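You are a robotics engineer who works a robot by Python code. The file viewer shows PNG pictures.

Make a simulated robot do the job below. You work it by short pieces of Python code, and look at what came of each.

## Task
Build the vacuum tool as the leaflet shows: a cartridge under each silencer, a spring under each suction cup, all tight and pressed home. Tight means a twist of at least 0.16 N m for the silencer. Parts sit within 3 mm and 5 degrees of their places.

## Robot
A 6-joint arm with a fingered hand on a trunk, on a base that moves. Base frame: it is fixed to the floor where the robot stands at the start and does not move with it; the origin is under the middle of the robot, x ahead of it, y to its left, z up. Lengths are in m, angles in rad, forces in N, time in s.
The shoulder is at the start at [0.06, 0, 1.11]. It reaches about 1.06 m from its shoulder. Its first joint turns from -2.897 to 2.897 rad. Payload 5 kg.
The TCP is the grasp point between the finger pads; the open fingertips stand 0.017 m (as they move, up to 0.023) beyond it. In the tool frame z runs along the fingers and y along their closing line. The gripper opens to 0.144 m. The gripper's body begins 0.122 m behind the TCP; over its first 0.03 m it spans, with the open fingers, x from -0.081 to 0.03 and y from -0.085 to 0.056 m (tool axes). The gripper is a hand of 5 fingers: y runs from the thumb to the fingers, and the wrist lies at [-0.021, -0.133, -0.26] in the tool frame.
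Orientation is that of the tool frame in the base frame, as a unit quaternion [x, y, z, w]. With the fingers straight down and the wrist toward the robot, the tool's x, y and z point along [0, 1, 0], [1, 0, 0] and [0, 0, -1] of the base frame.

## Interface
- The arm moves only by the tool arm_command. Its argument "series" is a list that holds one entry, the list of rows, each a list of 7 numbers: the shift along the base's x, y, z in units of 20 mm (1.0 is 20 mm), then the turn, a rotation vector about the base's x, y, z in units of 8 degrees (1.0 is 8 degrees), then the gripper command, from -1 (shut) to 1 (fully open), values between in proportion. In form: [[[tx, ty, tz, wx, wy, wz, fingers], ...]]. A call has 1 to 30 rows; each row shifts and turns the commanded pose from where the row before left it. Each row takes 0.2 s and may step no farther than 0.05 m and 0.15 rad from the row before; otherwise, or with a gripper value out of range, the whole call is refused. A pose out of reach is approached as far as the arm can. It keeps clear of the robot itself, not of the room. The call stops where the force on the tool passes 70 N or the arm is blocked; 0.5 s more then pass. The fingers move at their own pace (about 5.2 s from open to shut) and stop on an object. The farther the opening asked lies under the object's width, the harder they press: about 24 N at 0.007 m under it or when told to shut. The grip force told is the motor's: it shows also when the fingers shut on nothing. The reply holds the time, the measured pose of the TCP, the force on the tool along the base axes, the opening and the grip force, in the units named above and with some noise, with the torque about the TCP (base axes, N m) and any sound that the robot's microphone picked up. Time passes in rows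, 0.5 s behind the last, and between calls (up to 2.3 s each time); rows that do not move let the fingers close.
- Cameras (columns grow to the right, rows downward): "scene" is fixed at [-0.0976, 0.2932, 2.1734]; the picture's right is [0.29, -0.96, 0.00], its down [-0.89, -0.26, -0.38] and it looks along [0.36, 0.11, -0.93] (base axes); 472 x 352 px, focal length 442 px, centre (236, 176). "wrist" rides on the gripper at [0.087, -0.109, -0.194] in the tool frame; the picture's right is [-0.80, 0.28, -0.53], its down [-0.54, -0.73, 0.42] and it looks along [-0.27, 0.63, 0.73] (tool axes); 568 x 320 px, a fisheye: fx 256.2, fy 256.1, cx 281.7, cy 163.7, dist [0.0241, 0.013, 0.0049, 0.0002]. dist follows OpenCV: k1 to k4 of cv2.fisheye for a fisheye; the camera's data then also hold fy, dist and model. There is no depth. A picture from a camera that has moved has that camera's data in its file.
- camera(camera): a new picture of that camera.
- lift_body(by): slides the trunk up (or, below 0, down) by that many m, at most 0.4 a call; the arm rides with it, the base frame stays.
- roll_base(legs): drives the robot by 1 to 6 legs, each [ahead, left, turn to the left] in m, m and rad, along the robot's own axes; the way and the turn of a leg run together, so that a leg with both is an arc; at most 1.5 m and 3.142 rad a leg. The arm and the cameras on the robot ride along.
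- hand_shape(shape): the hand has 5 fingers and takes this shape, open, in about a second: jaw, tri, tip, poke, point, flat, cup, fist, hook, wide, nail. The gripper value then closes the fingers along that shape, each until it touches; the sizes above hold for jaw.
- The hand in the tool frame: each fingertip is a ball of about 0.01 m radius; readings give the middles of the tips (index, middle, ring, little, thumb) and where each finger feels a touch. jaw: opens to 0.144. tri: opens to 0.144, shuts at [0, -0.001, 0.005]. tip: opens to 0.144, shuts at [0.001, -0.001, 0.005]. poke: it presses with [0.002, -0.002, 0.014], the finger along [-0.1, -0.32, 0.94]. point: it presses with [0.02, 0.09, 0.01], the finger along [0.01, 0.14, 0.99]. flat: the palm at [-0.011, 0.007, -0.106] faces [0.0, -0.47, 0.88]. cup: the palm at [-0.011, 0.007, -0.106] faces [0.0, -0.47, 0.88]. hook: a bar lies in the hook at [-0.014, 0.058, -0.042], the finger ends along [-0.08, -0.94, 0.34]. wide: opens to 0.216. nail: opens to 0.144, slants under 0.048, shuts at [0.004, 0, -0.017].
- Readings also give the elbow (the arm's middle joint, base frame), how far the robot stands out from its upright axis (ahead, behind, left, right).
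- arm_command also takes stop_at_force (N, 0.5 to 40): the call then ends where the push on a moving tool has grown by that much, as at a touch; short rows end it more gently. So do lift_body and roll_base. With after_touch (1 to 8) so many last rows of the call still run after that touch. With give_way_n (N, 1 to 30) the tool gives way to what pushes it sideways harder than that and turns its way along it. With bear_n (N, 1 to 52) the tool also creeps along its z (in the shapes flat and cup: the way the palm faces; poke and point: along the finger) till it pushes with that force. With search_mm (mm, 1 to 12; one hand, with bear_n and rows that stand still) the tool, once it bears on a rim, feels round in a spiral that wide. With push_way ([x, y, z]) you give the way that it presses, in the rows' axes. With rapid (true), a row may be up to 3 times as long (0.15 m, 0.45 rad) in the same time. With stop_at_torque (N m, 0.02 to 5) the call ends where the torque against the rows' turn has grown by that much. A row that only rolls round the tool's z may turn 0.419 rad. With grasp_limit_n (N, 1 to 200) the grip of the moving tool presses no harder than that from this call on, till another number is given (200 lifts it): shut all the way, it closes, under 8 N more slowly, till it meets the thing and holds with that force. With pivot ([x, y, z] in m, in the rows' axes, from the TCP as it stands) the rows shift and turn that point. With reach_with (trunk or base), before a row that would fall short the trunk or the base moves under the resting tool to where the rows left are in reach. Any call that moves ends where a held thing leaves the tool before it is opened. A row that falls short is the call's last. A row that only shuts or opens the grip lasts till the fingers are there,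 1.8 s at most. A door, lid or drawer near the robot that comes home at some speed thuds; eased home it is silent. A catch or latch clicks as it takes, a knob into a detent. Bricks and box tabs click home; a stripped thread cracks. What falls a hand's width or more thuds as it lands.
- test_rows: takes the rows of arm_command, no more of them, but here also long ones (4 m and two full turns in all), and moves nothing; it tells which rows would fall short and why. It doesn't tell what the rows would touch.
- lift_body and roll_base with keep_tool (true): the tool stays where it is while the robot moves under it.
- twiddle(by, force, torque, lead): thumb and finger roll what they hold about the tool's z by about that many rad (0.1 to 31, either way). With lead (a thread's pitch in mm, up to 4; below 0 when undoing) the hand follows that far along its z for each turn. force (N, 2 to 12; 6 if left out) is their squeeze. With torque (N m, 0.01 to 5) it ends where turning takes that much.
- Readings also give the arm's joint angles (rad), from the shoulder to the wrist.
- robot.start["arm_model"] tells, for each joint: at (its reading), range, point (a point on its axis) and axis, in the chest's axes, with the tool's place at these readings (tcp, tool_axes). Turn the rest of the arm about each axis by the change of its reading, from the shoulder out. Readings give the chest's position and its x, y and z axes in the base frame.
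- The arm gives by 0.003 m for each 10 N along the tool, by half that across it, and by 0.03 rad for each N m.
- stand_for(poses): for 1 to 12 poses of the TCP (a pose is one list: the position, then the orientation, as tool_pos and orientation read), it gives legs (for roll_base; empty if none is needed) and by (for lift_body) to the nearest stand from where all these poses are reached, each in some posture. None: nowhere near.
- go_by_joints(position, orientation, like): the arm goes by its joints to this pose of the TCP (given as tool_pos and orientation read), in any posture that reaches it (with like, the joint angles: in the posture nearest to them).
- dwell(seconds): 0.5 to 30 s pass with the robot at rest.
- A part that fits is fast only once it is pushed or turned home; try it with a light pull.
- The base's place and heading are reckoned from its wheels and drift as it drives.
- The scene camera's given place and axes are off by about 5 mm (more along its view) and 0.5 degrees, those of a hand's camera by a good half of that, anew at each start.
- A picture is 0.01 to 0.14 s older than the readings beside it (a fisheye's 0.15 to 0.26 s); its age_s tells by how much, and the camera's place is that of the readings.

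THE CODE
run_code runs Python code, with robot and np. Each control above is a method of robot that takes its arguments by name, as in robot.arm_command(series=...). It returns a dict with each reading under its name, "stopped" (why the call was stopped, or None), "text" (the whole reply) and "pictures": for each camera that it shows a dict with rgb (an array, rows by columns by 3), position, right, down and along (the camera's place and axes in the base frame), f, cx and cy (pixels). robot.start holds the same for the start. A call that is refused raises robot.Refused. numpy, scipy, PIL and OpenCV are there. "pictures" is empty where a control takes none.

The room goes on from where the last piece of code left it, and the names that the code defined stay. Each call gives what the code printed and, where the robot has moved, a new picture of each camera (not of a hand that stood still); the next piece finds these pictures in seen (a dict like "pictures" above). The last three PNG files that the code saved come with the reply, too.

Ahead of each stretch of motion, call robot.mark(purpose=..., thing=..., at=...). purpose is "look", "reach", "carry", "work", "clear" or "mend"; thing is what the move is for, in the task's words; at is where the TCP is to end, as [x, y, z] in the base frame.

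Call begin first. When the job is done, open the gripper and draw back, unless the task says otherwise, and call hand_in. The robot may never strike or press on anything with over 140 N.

Request:
begin()

```text
The code runs in /workdir/runs/start0.
time_s: 0.0
tool_pos: [-0.2683, 0.5616, 0.9711]
orientation: [0.707, 0.707, 0.0, 0.001]
wrist_force: [-0.9, -0.1, 0.3]
moment: [0.0, 0.01, 0.01]
width: 0.1438
finger_force: 0.0
shape: jaw
fingertips: [[0.0086, 0.0812, 0.0046], [-0.0163, 0.082, 0.0066], [-0.0391, 0.0828, 0.0011], [-0.061, 0.0807, -0.0256], [0.0005, -0.0831, 0.0027]]
joint angles: [-2.278, 0.897, 0.0, 0.929, -1.244, 2.175, 1.536]
elbow: [-0.1326, 0.2298, 1.2998]
trunk travel left (down, up): [-0.519, 0.071]
robot x, y, heading: [0.0013, 0.0017, 0.001]
stands out: [0.319, 0.456, 0.667, 0.319]
chest position: [-0.0025, 0.0005, 1.1102]
chest axes: [[1.0, 0.0, 0.0017], [0.0, 1.0, -0.0021], [-0.0017, 0.0021, 1.0]]
at 0 s; pictures: scene, wrist
```

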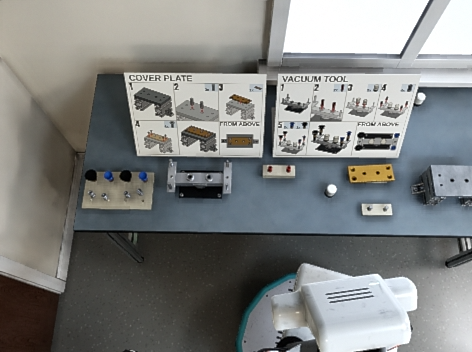

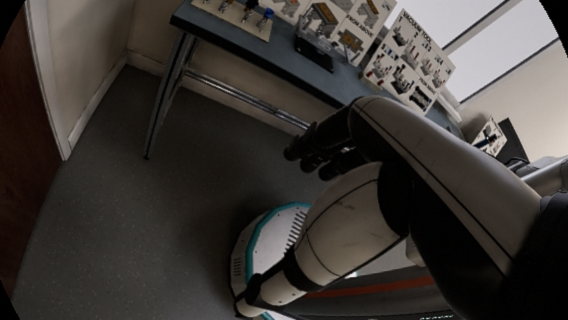

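```python
from PIL import Image
import cv2
print(robot.start.keys())
for k,v in robot.start.items():
    if k not in ('pictures','text'): print(k,v)
for n,p in robot.start['pictures'].items():
    print(n,{k:v for k,v in p.items() if k!='rgb'})
def crop(p,box,s,name):
    im=p['rgb'] if isinstance(p,dict) else p
    x0,y0,x1,y1=box
    I=Image.fromarray(np.clip(im,0,255).astype(np.uint8)).crop(box).resize((int((x1-x0)*s),int((y1-y0)*s)),Image.LANCZOS)
    I.save(name)
p=robot.start['pictures']['scene']
crop(p,(265,65,425,165),8,'a.png')
crop(p,(70,145,300,225),6,'b.png')
crop(p,(250,145,472,235),6,'c.png')
```

```text
dict_keys(['stopped', 'text', 'time_s', 'tool_pos', 'orientation', 'wrist_force', 'moment', 'width', 'finger_force', 'shape', 'fingertips', 'joint angles', 'elbow', 'trunk travel left (down, up)', 'robot x, y, heading', 'stands out', 'chest position', 'chest axes', 'pictures', 'arm_model'])
stopped None
time_s 0.0
tool_pos [-0.2683, 0.5616, 0.9711]
orientation [0.707, 0.707, 0.0, 0.001]
wrist_force [-0.9, -0.1, 0.3]
moment [0.0, 0.01, 0.01]
width 0.1438
finger_force 0.0
shape jaw
fingertips [[0.0086, 0.0812, 0.0046], [-0.0163, 0.082, 0.0066], [-0.0391, 0.0828, 0.0011], [-0.061, 0.0807, -0.0256], [0.0005, -0.0831, 0.0027]]
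joint angles [-2.278, 0.897, 0.0, 0.929, -1.244, 2.175, 1.536]
elbow [-0.1326, 0.2298, 1.2998]
trunk travel left (down, up) [-0.519, 0.071]
robot x, y, heading [0.0013, 0.0017, 0.001]
stands out [0.319, 0.456, 0.667, 0.319]
chest position [-0.0025, 0.0005, 1.1102]
chest axes [[1.0, 0.0, 0.0017], [0.0, 1.0, -0.0021], [-0.0017, 0.0021, 1.0]]
arm_model {'at': [-2.27765, 0.8971, 0.0, 0.92869, -1.24494, 2.17503, 1.53659], 'range': [[-2.86234, 2.86234], [-1.46608, 2.05949], [0.0, 0.0], [0.03491, 2.56563], [-2.86234, 2.86234], [-2.86234, 2.86234], [-3.00197, 3.00197]], 'point': [[0.0616, -0.002, -0.1715], [0.0619, -0.0023, 0.0001], [0.0081, 0.0606, 0.0666], [-0.1332, 0.226, 0.1911], [-0.2221, 0.3301, 0.1962], [-0.3976, 0.5355, 0.1266], [-0.3556, 0.5357, 0.0706]], 'axis': [[-0.0017, 0.0021, -1.0], [-0.7604, -0.6495, -0.0001], [0.0, 0.0, 0.0], [-0.7604, -0.6495, -0.0001], [-0.6289, 0.7363, -0.2496], [-0.3924, 0.0326, -0.9192], [0.5999, 0.0025, -0.8001]], 'slides': [False, False, False, False, False, False, False], 'tcp': [-0.2649, 0.5576, -0.1339], 'tool_axes': [[0.0001, 1.0, 0.0032], [1.0, -0.0001, -0.0024], [-0.0024, 0.0032, -1.0]]}
scene {'position': array([-0.0976,  0.2932,  2.1734]), 'right': array([ 0.2855, -0.9584,  0.    ]), 'down': array([-0.8882, -0.2646, -0.3756]), 'along': array([ 0.3599,  0.1072, -0.9268]), 'f': 441.5, 'cx': 236.0, 'cy': 176.0, 'age_s': 0.103}
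wrist {'position': array([-0.378 ,  0.6493,  1.1651]), 'right': array([ 0.2832, -0.796 ,  0.5349]), 'down': array([-0.7246, -0.5431, -0.4243]), 'along': array([ 0.6282, -0.2675, -0.7307]), 'f': 256.2, 'cx': 281.7, 'cy': 163.7, 'fy': 256.1, 'dist': array([0.0241, 0.013 , 0.0049, 0.0002]), 'model': 'fisheye', 'age_s': 0.164}
at 0 s; pictures: a.png, b.png, c.png
```

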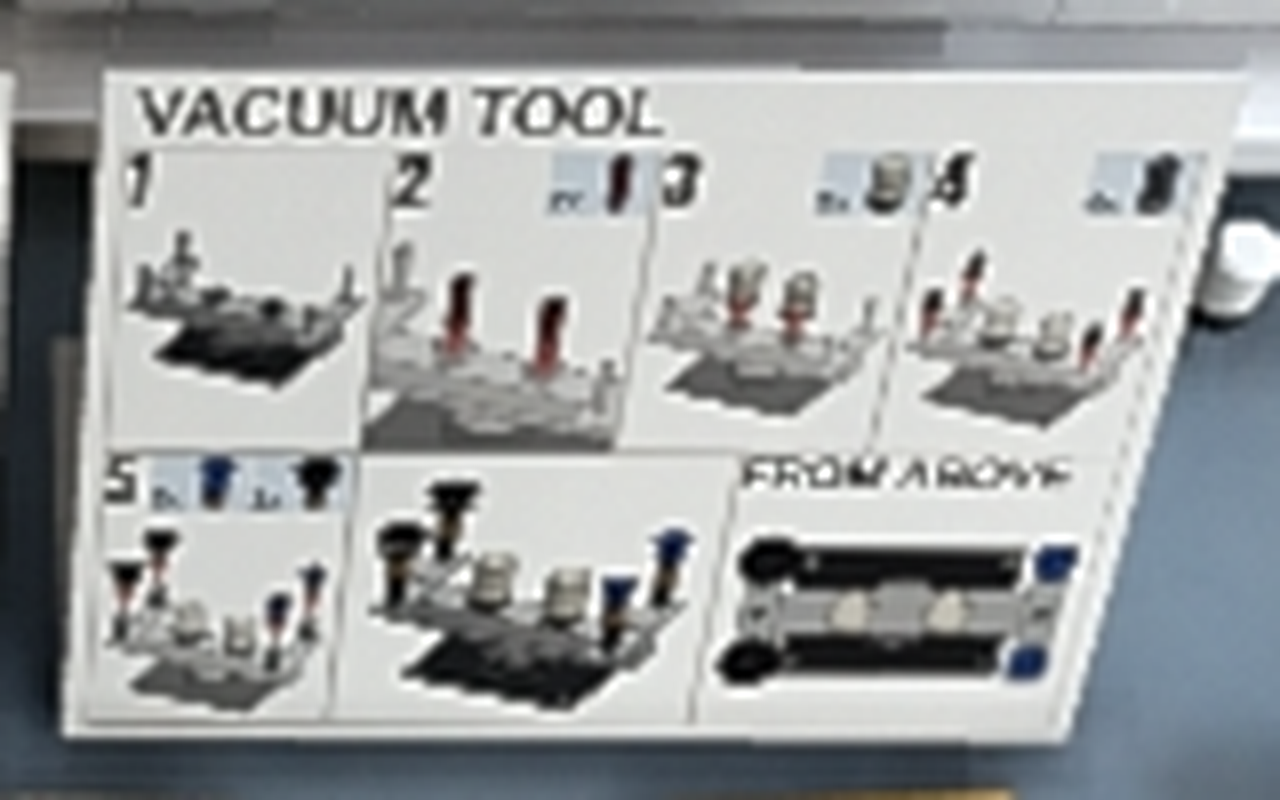

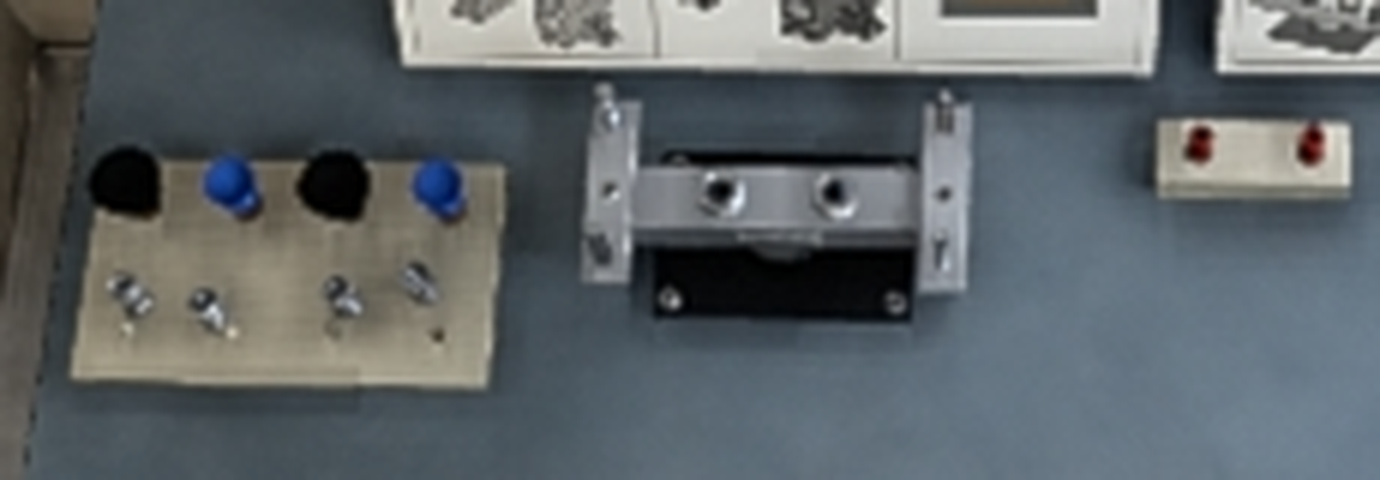

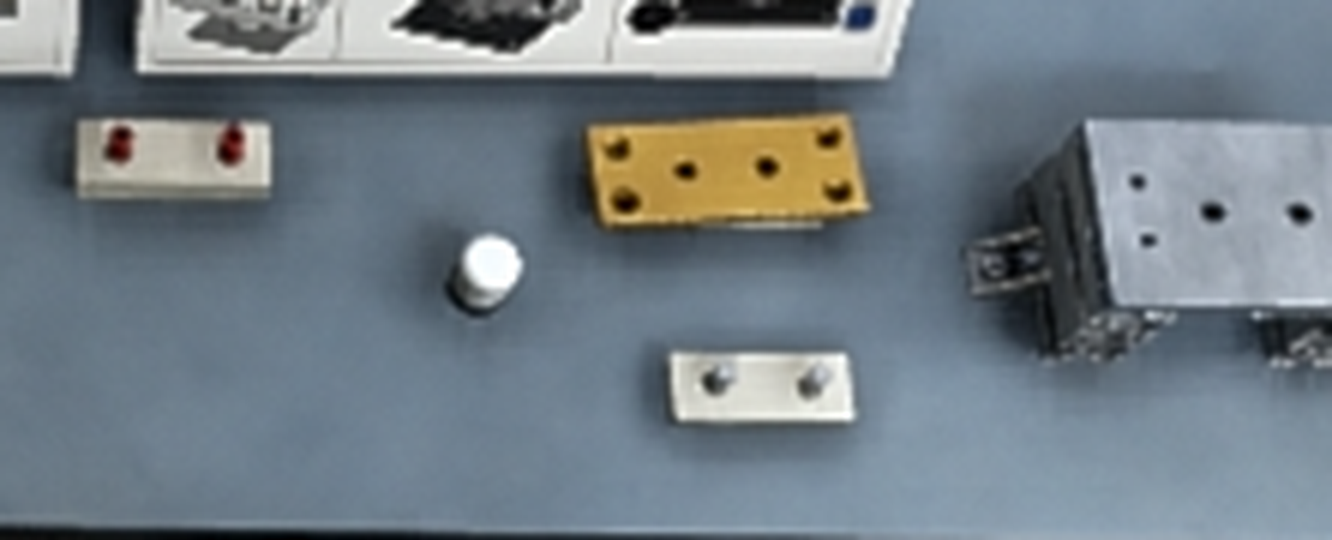

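```python
def avg(cam,n=8):
    ps=[robot.camera(camera=cam)['pictures'][cam] for i in range(n)]
    p=dict(ps[-1]); p['rgb']=np.mean([q['rgb'].astype(float) for q in ps],0)
    for k in ('position','right','down','along'): p[k]=np.mean([q[k] for q in ps],0)
    return p
S0=avg('scene',12); W0=avg('wrist',8)
r=robot.camera(camera='scene'); print(r['text'])
crop(S0,(0,0,472,352),3,'a.png')
crop(S0,(370,60,472,160),10,'b.png')
crop(W0,(160,0,540,170),4,'c.png')
```

```text
taken
at 0 s; pictures: a.png, b.png, c.png
```

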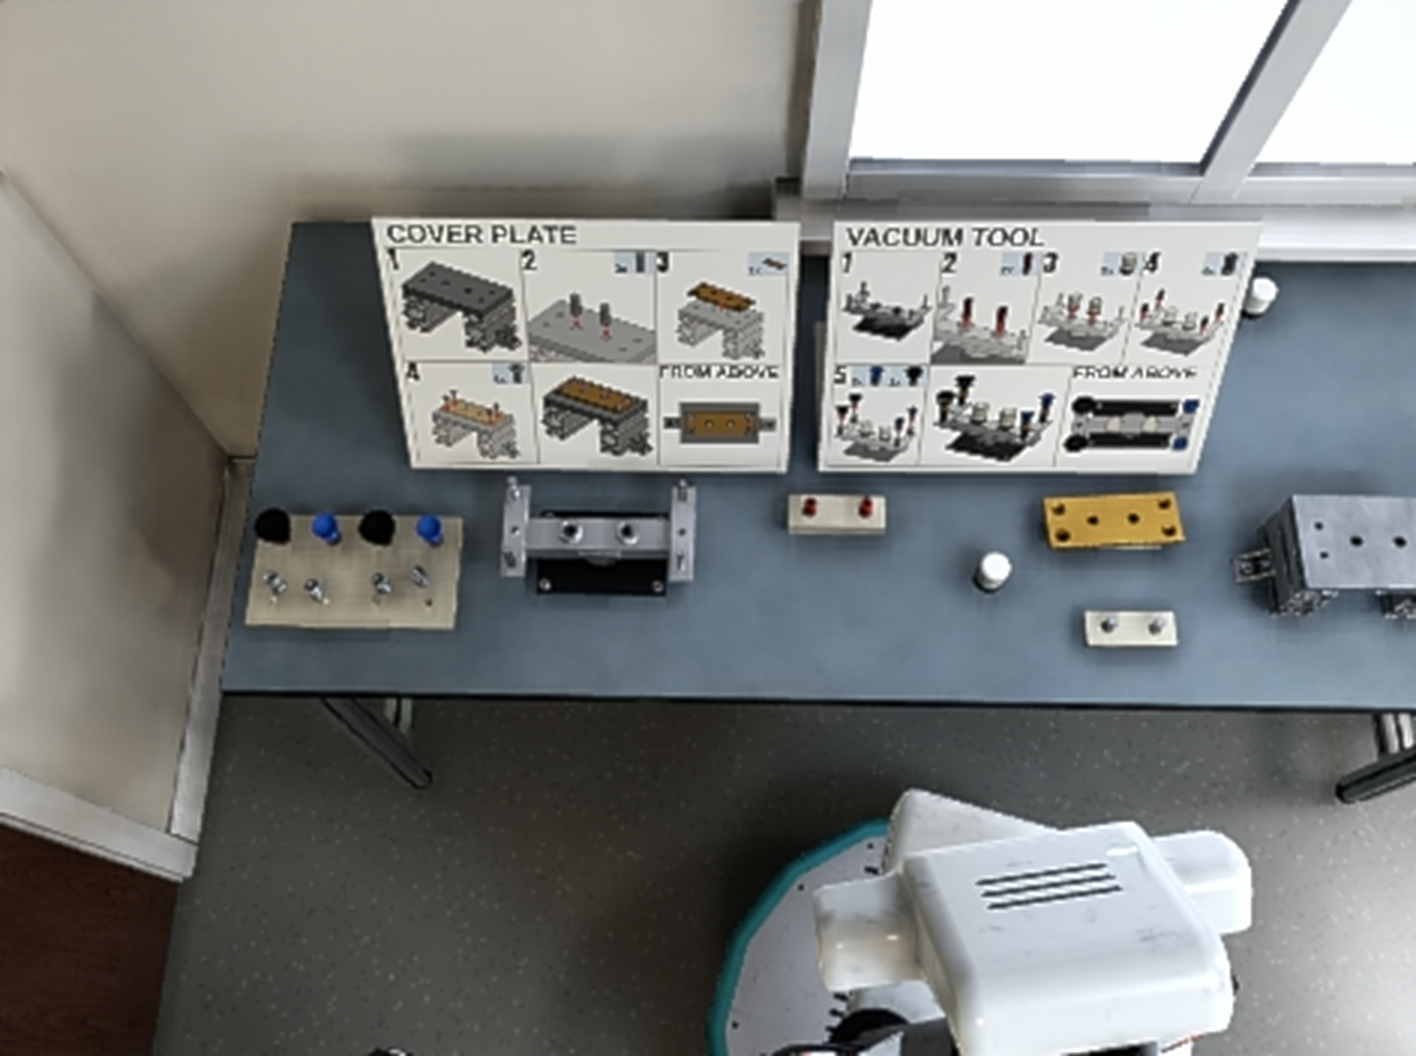

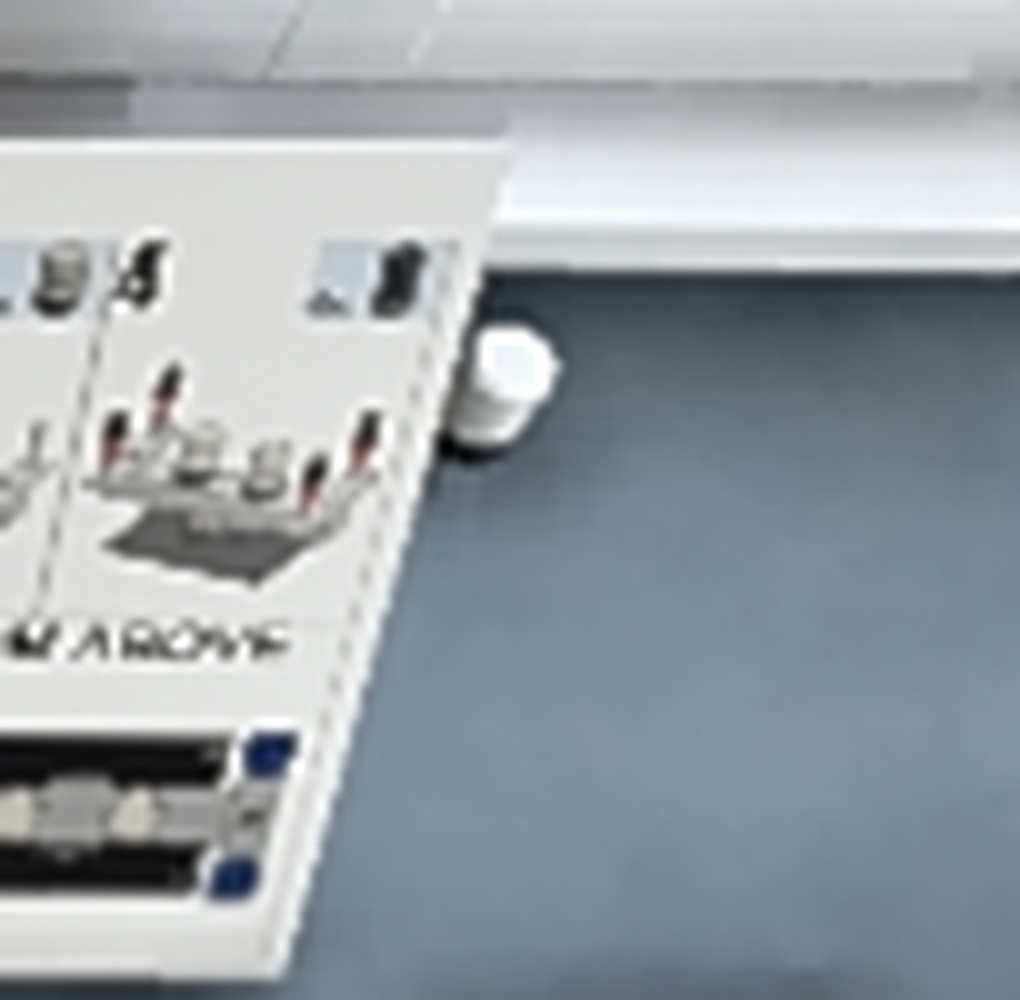

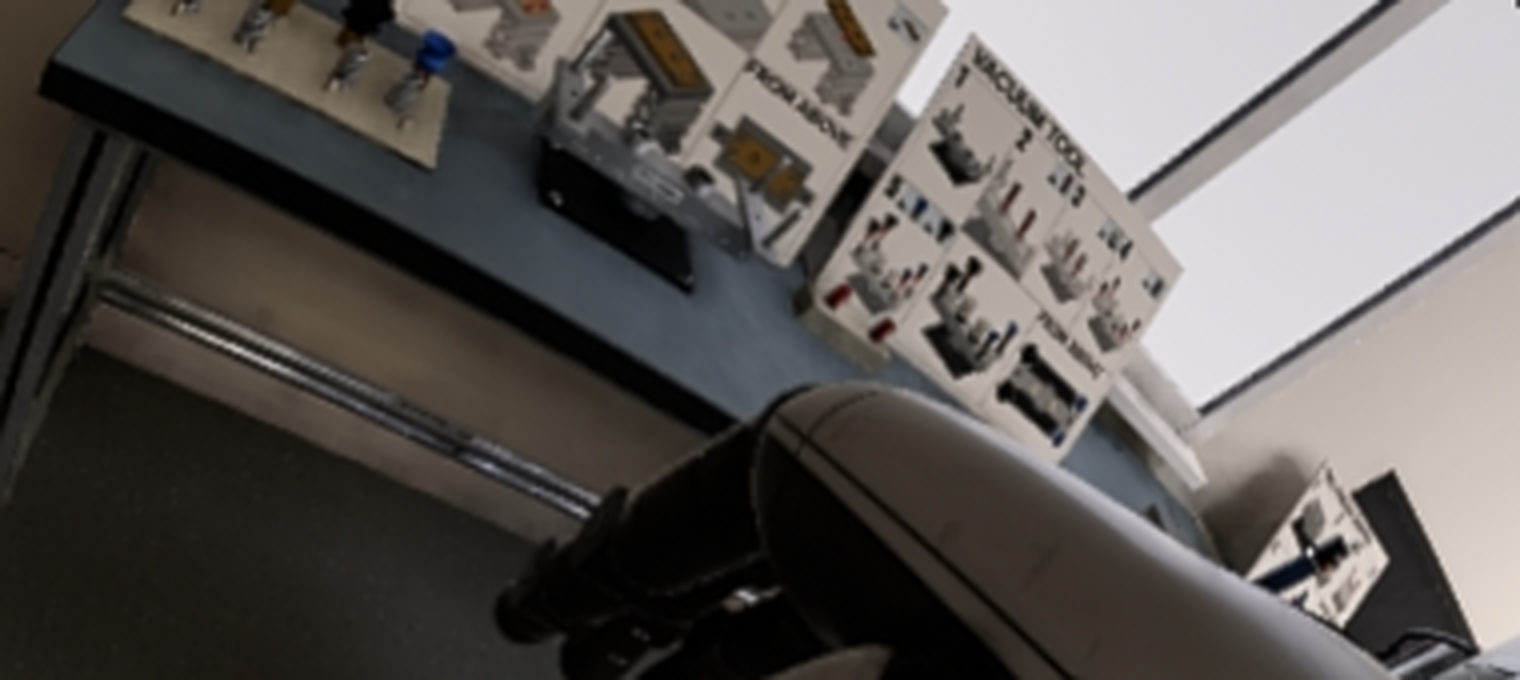

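```python
from scipy.spatial.transform import Rotation as Rot, Slerp
from scipy.optimize import least_squares
np.set_printoptions(precision=4,suppress=True,linewidth=160)
def camR(p):
    M=np.array([p['right'],p['down'],p['along']]).T
    U,_,Vt=np.linalg.svd(M); return U@Vt
def ray(p,u,v):
    # u,v in edge convention (crop coords)
    if p.get('model')=='fisheye':
        x=(u-0.5-p['cx'])/p['f']; y=(v-0.5-p['cy'])/p['fy']; rd=np.hypot(x,y); k=p['dist']; th=rd
        for i in range(20):
            th-= (th*(1+k[0]*th**2+k[1]*th**4+k[2]*th**6+k[3]*th**8)-rd)/(1+3*k[0]*th**2+5*k[1]*th**4+7*k[2]*th**6+9*k[3]*th**8)
        d=np.array([x/rd*np.sin(th),y/rd*np.sin(th),np.cos(th)])
    else:
        d=np.array([(u-p['cx'])/p['f'],(v-p['cy'])/p['f'],1.]); d/=np.linalg.norm(d)
    return np.array(p['position'],float),camR(p)@d
def proj(p,X):
    X=np.atleast_2d(X); c=(X-p['position'])@camR(p)
    if p.get('model')=='fisheye':
        r=np.hypot(c[:,0],c[:,1]); th=np.arctan2(r,c[:,2]); k=p['dist']
        rd=th*(1+k[0]*th**2+k[1]*th**4+k[2]*th**6+k[3]*th**8)
        o=np.c_[p['cx']+0.5+p['f']*rd*c[:,0]/r,p['cy']+0.5+p['fy']*rd*c[:,1]/r]
    else: o=np.c_[p['cx']+p['f']*c[:,0]/c[:,2],p['cy']+p['f']*c[:,1]/c[:,2]]
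    return o[0] if len(o)==1 else o
def onz(p,u,v,z):
    o,d=ray(p,u,v); return o+d*(z-o[2])/d[2]
def tri(obs):
    A=np.zeros((3,3));b=np.zeros(3);rs=[ray(*o) for o in obs]
    for o,d in rs:
        M=np.eye(3)-np.outer(d,d);A+=M;b+=M@o
    X=np.linalg.solve(A,b)
    return X,[round(float(np.linalg.norm(np.cross(X-o,d))),4) for o,d in rs]
for n,a,b in [('trayNR',(151.2,209.2),(268.3,42)),('trayNL',(82,208),(190.5,3.8)),('tableNL',(74,230),(172,15)),('leafTL',(278.1,74),(403.2,8.2)),('leafTR',(421,74),(456.2,67.5)),('plateNR',(222,198.3),(333,72.5)),('leaf1BR',(262.5,157),(356.5,67)),('cart1',(270,168),(370.8,72.5)),('cart2',(288.8,168),(381.5,80.8))]:
    print(n,*tri([(S0,*a),(W0,*b)]))
crop(S0,(160,150,240,205),16,'a.png')
crop(S0,(75,160,160,215),16,'b.png')
crop(W0,(280,0,400,100),11,'c.png')
```

```text
trayNR [0.2405 0.6817 0.8217] [0.0043, 0.0043]
trayNL [0.1793 0.8974 0.8223] [0.0056, 0.0056]
tableNL [0.1059 0.8963 0.8152] [0.0072, 0.0072]
leafTL [0.6723 0.394  1.0822] [0.0009, 0.0009]
leafTR [ 0.7925 -0.0116  1.0803] [0.0016, 0.0016]
plateNR [0.3416 0.4744 0.8204] [0.0036, 0.0036]
leaf1BR [0.5217 0.386  0.8175] [0.002, 0.002]
cart1 [0.4725 0.3497 0.858 ] [0.0021, 0.0021]
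cart2 [0.4906 0.2916 0.8568] [0.0024, 0.0024]
at 0 s; pictures: a.png, b.png, c.png
```

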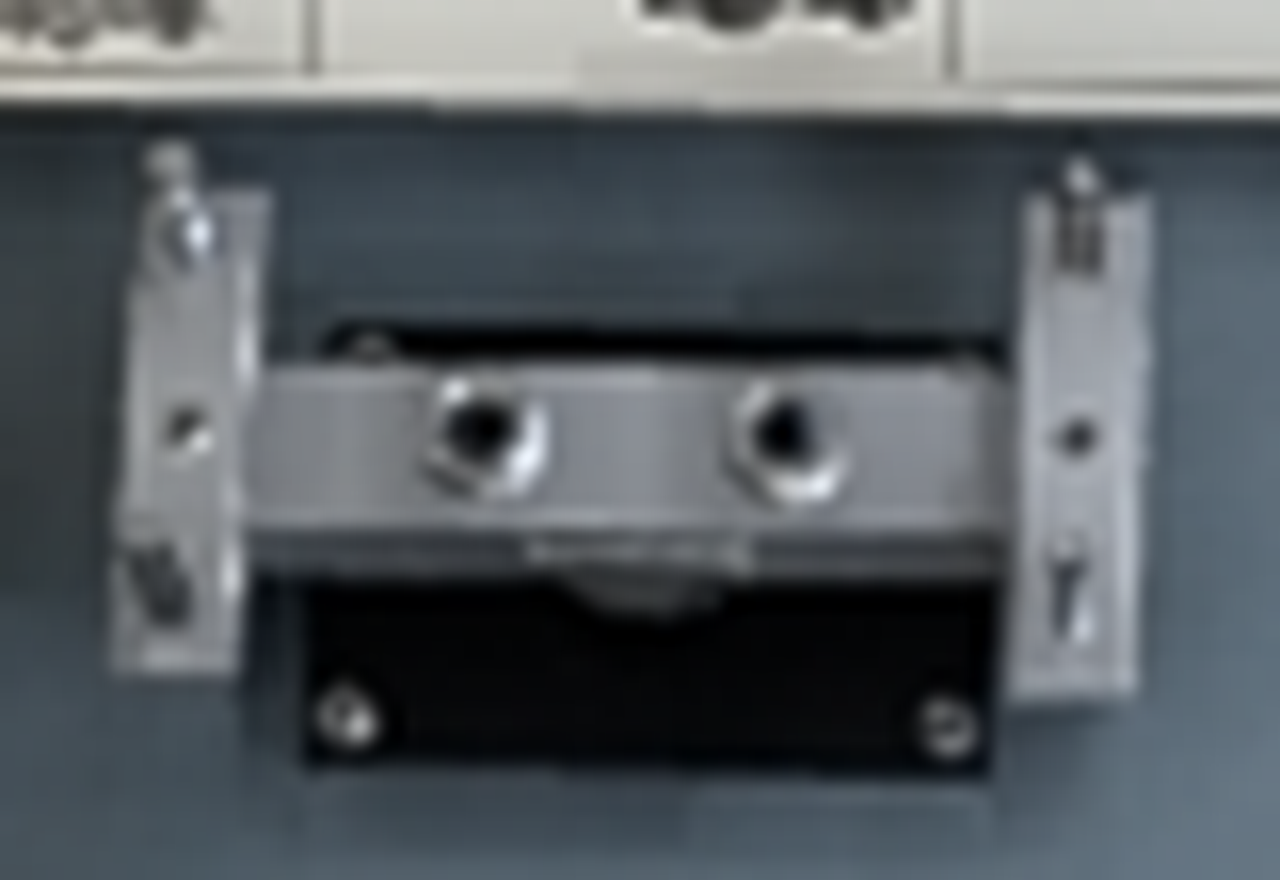

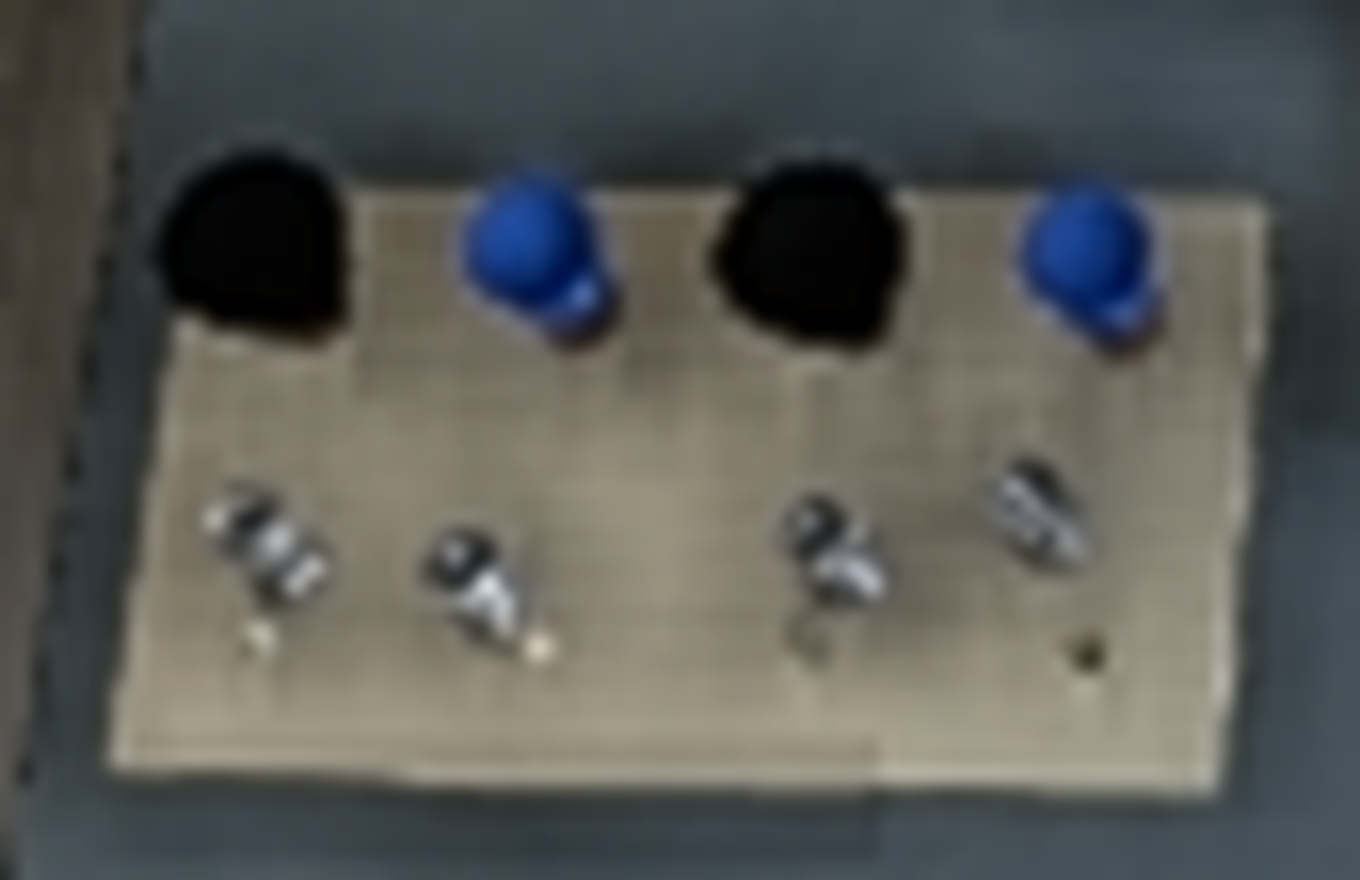

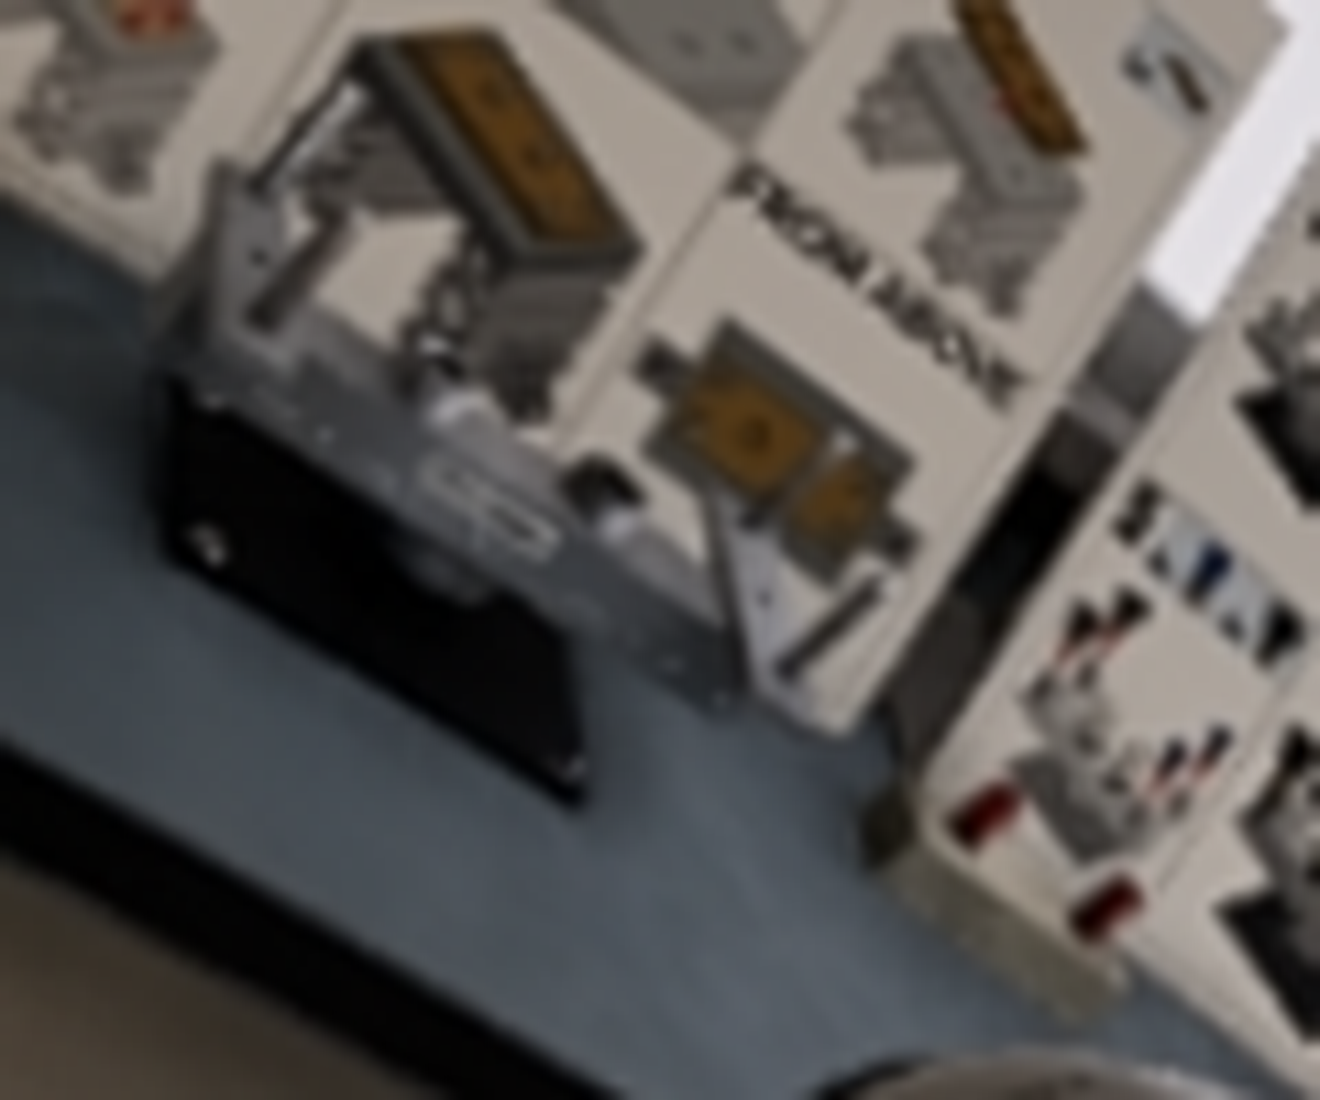

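```python
ZT=0.815
a=onz(S0,74,230,ZT);b=onz(S0,472,236,ZT);print('edge',a,b,np.degrees(np.arctan2(b[0]-a[0],a[1]-b[1])))
TH=np.arctan2(b[0]-a[0],a[1]-b[1]); RT=Rot.from_euler('z',TH).as_matrix()
def T(X): return np.array(X)@RT
def B(X): return np.array(X)@RT.T
sc=lambda x,y:(160+x/16,150+y/16); wc=lambda x,y:(280+x/11,y/11)
P={}
for n,a,b in [('FLtop',sc(168,160),wc(352,78)),('FLbot',sc(192,238),wc(255,190)),('NLtop',sc(143,552),wc(345,215)),('NLbot',sc(168,610),wc(258,318)),('FRtop',sc(1080,178),wc(845,440)),('FRbot',sc(1082,255),wc(752,520)),('NRtop',sc(1068,555),wc(883,580)),('NRbot',sc(1075,628),wc(785,672)),('portL',sc(485,428),wc(452,380)),('portR',sc(785,433),wc(615,480))]:
    X,e=tri([(S0,*a),(W0,*b)]);P[n]=X;print(n,X,T(X),e)
for n,u,v,z in [('tabNL',74,230,ZT),('tabFL',97.5,74.5,ZT),('cart1',270,167.8,.865),('cart2',288.8,167.8,.865),('sil1base',329.8,192.5,ZT),('sil1top',332,189,ZT+.04),('sil2base',417.8,102,ZT),('sil2top',421.5,96.7,ZT+.04),('leafBR',398.5,158,ZT),('leafBL',273,157,ZT),('leafTR',421,74,1.08),('leafTL',278,74,1.08),('leaf1TL',124,72.5,1.08),('sill',440,87,0.9),('cupK1',91,175,.87),('cupB1',108,174.8,.87),('cupK2',125.5,175.6,.87),('cupB2',143,175.4,.87),('sp1',90,192.3,.855),('sp2',103.7,195,.855),('sp3',126,193,.855),('sp4',139,190.6,.855),('wall',64,292,0),('wall2',84,153,0)]:
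    X=onz(S0,u,v,z);P[n]=X;print(n,X,T(X))
AM=robot.start['arm_model']
def fk(q,chest=np.array([0,0,1.1102]),CR=np.eye(3),pts=False):
    R=np.eye(3);t=np.zeros(3);L=[]
    for i in range(7):
        ax=np.array(AM['axis'][i]);pt=np.array(AM['point'][i])
        L.append(R@pt+t)
        if np.linalg.norm(ax)<.5: continue
        Ri=Rot.from_rotvec(ax/np.linalg.norm(ax)*(q[i]-AM['at'][i])).as_matrix()
        t=R@(pt-Ri@pt)+t;R=R@Ri
    p=CR@(R@np.array(AM['tcp'])+t)+chest; Rt=CR@R@np.array(AM['tool_axes']).T
    if pts: return p,Rt,np.array(L)@CR.T+chest
    return p,Rt
print(fk(robot.start['joint angles'],pts=True))
```

```text
edge [0.107  0.8888 0.815 ] [ 0.4467 -0.3195  0.815 ] 15.702681612610633
FLtop [0.38   0.6499 0.9284] [0.5417 0.5228 0.9284] [0.0035, 0.0035]
FLbot [0.3818 0.6514 0.8853] [0.5438 0.5238 0.8853] [0.0031, 0.0031]
NLtop [0.3043 0.6291 0.9227] [0.4632 0.5233 0.9227] [0.0042, 0.0042]
NLbot [0.306  0.6297 0.8861] [0.465  0.5233 0.8861] [0.0038, 0.0038]
FRtop [0.4278 0.4787 0.9254] [0.5414 0.345  0.9254] [0.0018, 0.0018]
FRbot [0.4285 0.4799 0.8868] [0.5424 0.346  0.8868] [0.0027, 0.0027]
NRtop [0.3531 0.4589 0.9249] [0.4642 0.3462 0.9249] [0.0027, 0.0027]
NRbot [0.3533 0.4585 0.8854] [0.4642 0.3458 0.8854] [0.0029, 0.0029]
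portL [0.3592 0.5804 0.8862] [0.5029 0.4615 0.8862] [0.0013, 0.0013]
portR [0.3754 0.5252 0.8874] [0.5035 0.4041 0.8874] [0.0033, 0.0033]
tabNL [0.107  0.8888 0.815 ] [0.3436 0.8267 0.815 ]
tabFL [0.6694 1.0507 0.815 ] [0.9288 0.8303 0.815 ]
cart1 [0.4691 0.3477 0.865 ] [0.5457 0.2078 0.865 ]
cart2 [0.4864 0.2897 0.865 ] [0.5467 0.1472 0.865 ]
sil1base [0.4617 0.1397 0.815 ] [0.4823 0.0096 0.815 ]
sil1top [0.4589 0.14   0.855 ] [0.4797 0.0106 0.855 ]
sil2base [ 0.8874 -0.089   0.815 ] [ 0.8302 -0.3259  0.815 ]
sil2top [ 0.8834 -0.0872  0.855 ] [ 0.8269 -0.323   0.855 ]
leafBR [ 0.6494 -0.0566  0.815 ] [ 0.6098 -0.2303  0.815 ]
leafBL [0.532  0.3503 0.815 ] [0.607  0.1932 0.815 ]
leafTR [ 0.7937 -0.0104  1.08  ] [ 0.7613 -0.2248  1.08  ]
leafTL [0.6734 0.3937 1.08  ] [0.7548 0.1967 1.08  ]
leaf1TL [0.5486 0.8308 1.08  ] [0.753  0.6513 1.08  ]
sill [ 0.9062 -0.1291  0.9   ] [ 0.8374 -0.3696  0.9   ]
cupK1 [0.2799 0.888  0.87  ] [0.5098 0.7791 0.87  ]
cupB1 [0.296  0.8364 0.87  ] [0.5113 0.725  0.87  ]
cupK2 [0.3094 0.7818 0.87  ] [0.5094 0.6689 0.87  ]
cupB2 [0.326  0.7286 0.87  ] [0.511  0.6132 0.87  ]
sp1 [0.2286 0.874  0.855 ] [0.4566 0.7795 0.855 ]
sp2 [0.2326 0.8287 0.855 ] [0.4482 0.7348 0.855 ]
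sp3 [0.259  0.7636 0.855 ] [0.456 0.665 0.855]
sp4 [0.2784 0.727  0.855 ] [0.4647 0.6245 0.855 ]
wall [-0.0651  1.1644  0.    ] [0.2525 1.1386 0.    ]
wall2 [0.6401 1.3735 0.    ] [0.9879 1.149  0.    ]
(array([-0.2652,  0.5572,  0.9761]), array([[-0.0005,  1.    , -0.003 ],
       [ 1.    ,  0.0005,  0.0021],
       [ 0.0021, -0.003 , -1.    ]]), array([[ 0.0616, -0.002 ,  0.9387],
       [ 0.0619, -0.0023,  1.1103],
       [ 0.0081,  0.0606,  1.1768],
       [-0.1333,  0.2259,  1.3013],
       [-0.2222,  0.33  ,  1.3064],
       [-0.3978,  0.5353,  1.2367],
       [-0.3558,  0.5355,  1.1807]]))
at 0 s; pictures: none, as the robot has not moved
```

```python
robot.mark(purpose='reach',thing='cartridge',at=[0.469,0.348,0.865])
r=robot.hand_shape(shape='tip');print(r['text'])
def Rtool(yaw):
    return Rot.from_euler('z',yaw).as_matrix()@np.array([[0,1,0],[1,0,0],[0,0,-1.]]).T
def ik(p,R,q0,chest=np.array([0,0,1.1102]),CR=np.eye(3)):
    idx=[0,1,3,4,5,6];rg=np.array(AM['range'])[idx]
    def f(x):
        q=np.zeros(7);q[idx]=x;pp,RR=fk(q,chest,CR)
        return np.r_[pp-p,0.3*Rot.from_matrix(RR@R.T).as_rotvec()]
    s=least_squares(f,np.clip(np.array(q0)[idx],rg[:,0]+1e-4,rg[:,1]-1e-4),bounds=(rg[:,0],rg[:,1]))
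    q=np.zeros(7);q[idx]=s.x;return q,np.linalg.norm(s.fun)
q0=np.array(r['joint angles']);q0[0]=-0.8
for n,z in [('cart1',.865),('portL',.9),('portR',.9),('sil1top',.85),('sil2top',.85)]:
    for y in [-45,-20,0,20,45,70,90]:
        q,e=ik(np.r_[P[n][:2],z],Rtool(TH+np.radians(y)),q0);print(n,y,q.round(2),round(e,4),fk(q,pts=True)[2][3].round(2))
```

```text
time_s: 0.9
tool_pos: [-0.2681, 0.5615, 0.9715]
orientation: [0.708, 0.706, -0.001, 0.002]
wrist_force: [-0.1, 0.2, 0.9]
moment: [-0.02, 0.02, 0.02]
width: 0.14
finger_force: 0.0
shape: tip
fingertips: [[0.0021, 0.076, 0.0064], [-0.0119, -0.0048, -0.0601], [-0.0359, -0.0101, -0.0758], [-0.0519, -0.0128, -0.0781], [0.0005, -0.0831, 0.0027]]
joint angles: [-2.278, 0.899, 0.0, 0.925, -1.248, 2.182, 1.531]
elbow: [-0.1347, 0.2275, 1.3009]
trunk travel left (down, up): [-0.519, 0.071]
robot x, y, heading: [0.0013, 0.0017, 0.001]
stands out: [0.319, 0.456, 0.667, 0.319]
chest position: [-0.0025, 0.0005, 1.1102]
chest axes: [[1.0, 0.0, 0.0017], [0.0, 1.0, -0.0021], [-0.0017, 0.0021, 1.0]]
cart1 -45 [-0.96  0.45  0.    1.98 -1.18  1.01  1.86] 0.0 [0.17 0.15 1.41]
cart1 -20 [-0.89  0.35  0.    2.15 -1.35  0.66  1.8 ] 0.0 [0.16 0.12 1.43]
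cart1 0 [-0.8   0.29  0.    2.23 -1.54  0.36  1.79] 0.0 [0.16 0.1  1.44]
cart1 20 [-0.69  0.28  0.    2.25 -2.31  0.06  2.33] 0.0 [0.17 0.08 1.44]
cart1 45 [-0.55  0.32  0.    2.18  1.32  0.34 -1.9 ] 0.0 [0.19 0.08 1.43]
cart1 70 [-0.48  0.42  0.    2.03  0.91  0.71 -2.11] 0.0 [0.22 0.08 1.42]
cart1 90 [-0.4   0.47  0.    2.27  1.48  0.86  3.  ] 0.1263 [0.24 0.07 1.41]
portL -45 [-1.31  0.79  0.    1.31 -1.11  1.54  1.63] 0.0 [0.14 0.27 1.33]
portL -20 [-1.29  0.63  0.    1.57 -1.11  1.13  1.55] 0.0 [0.13 0.23 1.37]
portL 0 [-1.25  0.54  0.    1.73 -1.11  0.8   1.43] 0.0 [0.13 0.2  1.39]
portL 20 [-1.18  0.48  0.    1.83 -1.03  0.48  1.2 ] 0.0 [0.14 0.18 1.41]
portL 45 [-1.07  0.46  0.    1.86 -0.09  0.21 -0.01] 0.0 [0.16 0.17 1.41]
portL 70 [-0.97  0.52  0.    1.77  0.73  0.48 -1.36] 0.0 [0.18 0.17 1.4 ]
portL 90 [-0.64  1.56  0.    0.06 -0.43  2.86  3.  ] 0.3422 [0.35 0.21 1.08]
portR -45 [-1.26  0.66  0.    1.53 -1.09  1.41  1.71] 0.0 [0.14 0.23 1.37]
portR -20 [-1.24  0.52  0.    1.76 -1.13  1.03  1.61] 0.0 [0.13 0.2  1.4 ]
portR 0 [-1.19  0.44  0.    1.9  -1.16  0.71  1.49] 0.0 [0.13 0.17 1.41]
portR 20 [-1.1   0.38  0.    1.98 -1.09  0.4   1.26] 0.0 [0.14 0.15 1.42]
portR 45 [-0.98  0.38  0.    1.99  0.28  0.16 -0.42] 0.0 [0.15 0.14 1.43]
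portR 70 [-0.88  0.44  0.    1.89  0.83  0.5  -1.56] 0.0 [0.18 0.14 1.41]
portR 90 [-0.99  0.4   0.    2.2   2.31  0.4   3.  ] 0.1373 [0.16 0.14 1.42]
sil1top -45 [-0.61  0.17  0.    2.47 -1.48  0.7   2.09] 0.0 [0.14 0.05 1.45]
sil1top -20 [-0.46  0.1   0.    2.57 -1.95  0.38  2.22] 0.0027 [0.13 0.03 1.46]
sil1top 0 [-0.3   0.1   0.    2.57  0.17 -0.18 -0.06] 0.0072 [0.13 0.02 1.46]
sil1top 20 [-0.16  0.12  0.    2.54 -1.1  -0.34  0.87] 0.0 [0.14 0.01 1.46]
sil1top 45 [-0.05  0.21  0.    2.41  1.18  0.64 -2.38] 0.0 [0.18 0.   1.45]
sil1top 70 [-0.02  0.33  0.    2.23  0.75  0.93 -2.52] 0.0 [ 0.21 -0.    1.43]
sil1top 90 [0.11 0.43 0.   2.29 0.81 1.1  3.  ] 0.0964 [ 0.24 -0.02  1.42]
sil2top -45 [ 0.05  0.99  0.    1.08 -0.7   0.63  0.69] 0.0 [ 0.38 -0.02  1.27]
sil2top -20 [ 0.14  0.98  0.    1.1  -0.03  0.49 -0.26] 0.0 [ 0.37 -0.05  1.27]
sil2top 0 [ 0.2   1.05  0.    0.97  0.33  0.69 -1.  ] 0.0 [ 0.38 -0.07  1.25]
sil2top 20 [ 0.24  1.21  0.    0.67 -2.24 -1.06  2.26] 0.0 [ 0.4  -0.09  1.2 ]
sil2top 45 [ 0.27  1.46  0.    0.2  -2.05 -1.53  2.15] 0.0251 [ 0.41 -0.1   1.11]
sil2top 70 [ 0.26  1.45  0.    0.2  -1.96 -1.75  1.88] 0.0667 [ 0.41 -0.09  1.11]
sil2top 90 [ 0.3   1.53  0.    0.03 -0.33  2.4   3.  ] 0.1576 [ 0.4  -0.11  1.09]
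at 1 s; pictures: scene, wrist
```

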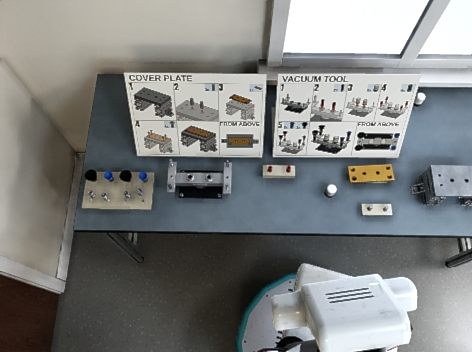

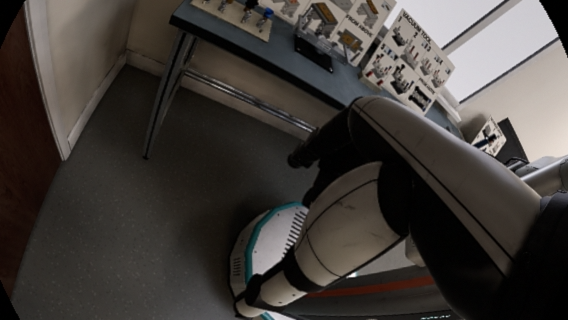

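```python
LAST={'r':r}
def gv(w): return float(np.clip(2*w/0.144-1,-1,1))
def cur():
    r=LAST['r'];return np.array(r['tool_pos']),Rot.from_quat(r['orientation']).as_matrix()
def show(r):
    p=np.array(r['tool_pos']);R=Rot.from_quat(r['orientation']).as_matrix()
    print('t',r['time_s'],'T',T(p),'yawT %.1f'%np.degrees(np.arctan2(R[1,1],R[0,1])-TH),'zT',T(R[:,2]).round(3),'F_T',T(r['wrist_force']).round(1),'M',r['moment'],'w',r['width'],'ff',r['finger_force'],'stop',r['stopped'])
    std=('time_s','tool_pos','orientation','wrist_force','moment','width','finger_force','shape','fingertips','joint angles','elbow','trunk travel','robot x','stands out','chest ')
    for l in r['text'].split('\n'):
        if not l.startswith(std): print('   |',l)
def cmd(rows,**kw):
    r=robot.arm_command(series=[[[float(x) for x in row] for row in rows]],**kw);LAST['r']=r;LAST['g']=rows[-1][6];show(r);return r
def plan(wps,R1=None,g=None,step=0.04,rstep=0.11,rnd=0.03,p0=None,R0=None,nmin=2,rspan=(0,1)):
    # wps in base frame; corners rounded, eased speed
    if p0 is None: p0=cur()[0]
    if R0 is None: R0=cur()[1]
    if g is None: g=LAST['g']
    W=[p0]+[np.array(w,float) for w in wps];pts=[W[0]]
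    for i in range(1,len(W)-1):
        u=W[i-1]-W[i];v=W[i+1]-W[i];lu,lv=np.linalg.norm(u),np.linalg.norm(v)
        rr=rnd[i-1] if hasattr(rnd,'__len__') else rnd
        A=W[i]+u/lu*min(rr,lu*.5);C=W[i]+v/lv*min(rr,lv*.5)
        for t in np.linspace(0,1,12): pts.append((1-t)**2*A+2*t*(1-t)*W[i]+t*t*C)
    pts.append(W[-1]);pts=np.array(pts);s=np.r_[0,np.cumsum(np.linalg.norm(np.diff(pts,axis=0),axis=1))]
    rv=np.zeros(3) if R1 is None else Rot.from_matrix(R1@R0.T).as_rotvec()
    n=max(nmin,int(np.ceil(max(s[-1]/step,np.linalg.norm(rv)/rstep/(rspan[1]-rspan[0]))))+2)
    w=np.array([min(1,(i+.7)/2.7,(n-i-.3)/2.7) for i in range(n)]);f=np.r_[0,np.cumsum(w)]/w.sum()
    X=np.array([np.interp(f*s[-1],s,pts[:,k]) for k in range(3)]).T
    fr=np.clip((f-rspan[0])/(rspan[1]-rspan[0]),0,1)
    return [list((X[i+1]-X[i])/0.02)+list(rv*(fr[i+1]-fr[i])/np.radians(8))+[g] for i in range(n)]
def RY(deg): return Rtool(TH+np.radians(deg))
def test(rows): 
    t=robot.test_rows(series=[[[float(x) for x in row] for row in rows]]);print(len(rows),'rows:',t['text']);return t
LAST['g']=1
rows=plan([B([0.2,0.62,1.0]),B([0.44,0.50,0.99])],RY(-20),gv(0.04),rnd=0.15)
t=test(rows)
```

```text
17 rows: would fall short: row 1, 2, 3, 4, 5, 6, 7, 8, 9, 10, 11, 12, 13, 14, 15, 16, 17 (row 1: the arm would meet the robot's body; short by 0.006 m and 0.0 rad; another posture of the arm reaches the last pose; with reach_with the robot looks for a place from which the rows are in reach)
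fingertips at the last pose, as now bent (base frame): [[0.365, 0.595, 0.986], [0.283, 0.586, 1.052], [0.277, 0.564, 1.067], [0.272, 0.548, 1.07], [0.206, 0.605, 0.989]]
at 1 s; pictures: scene, wrist
```

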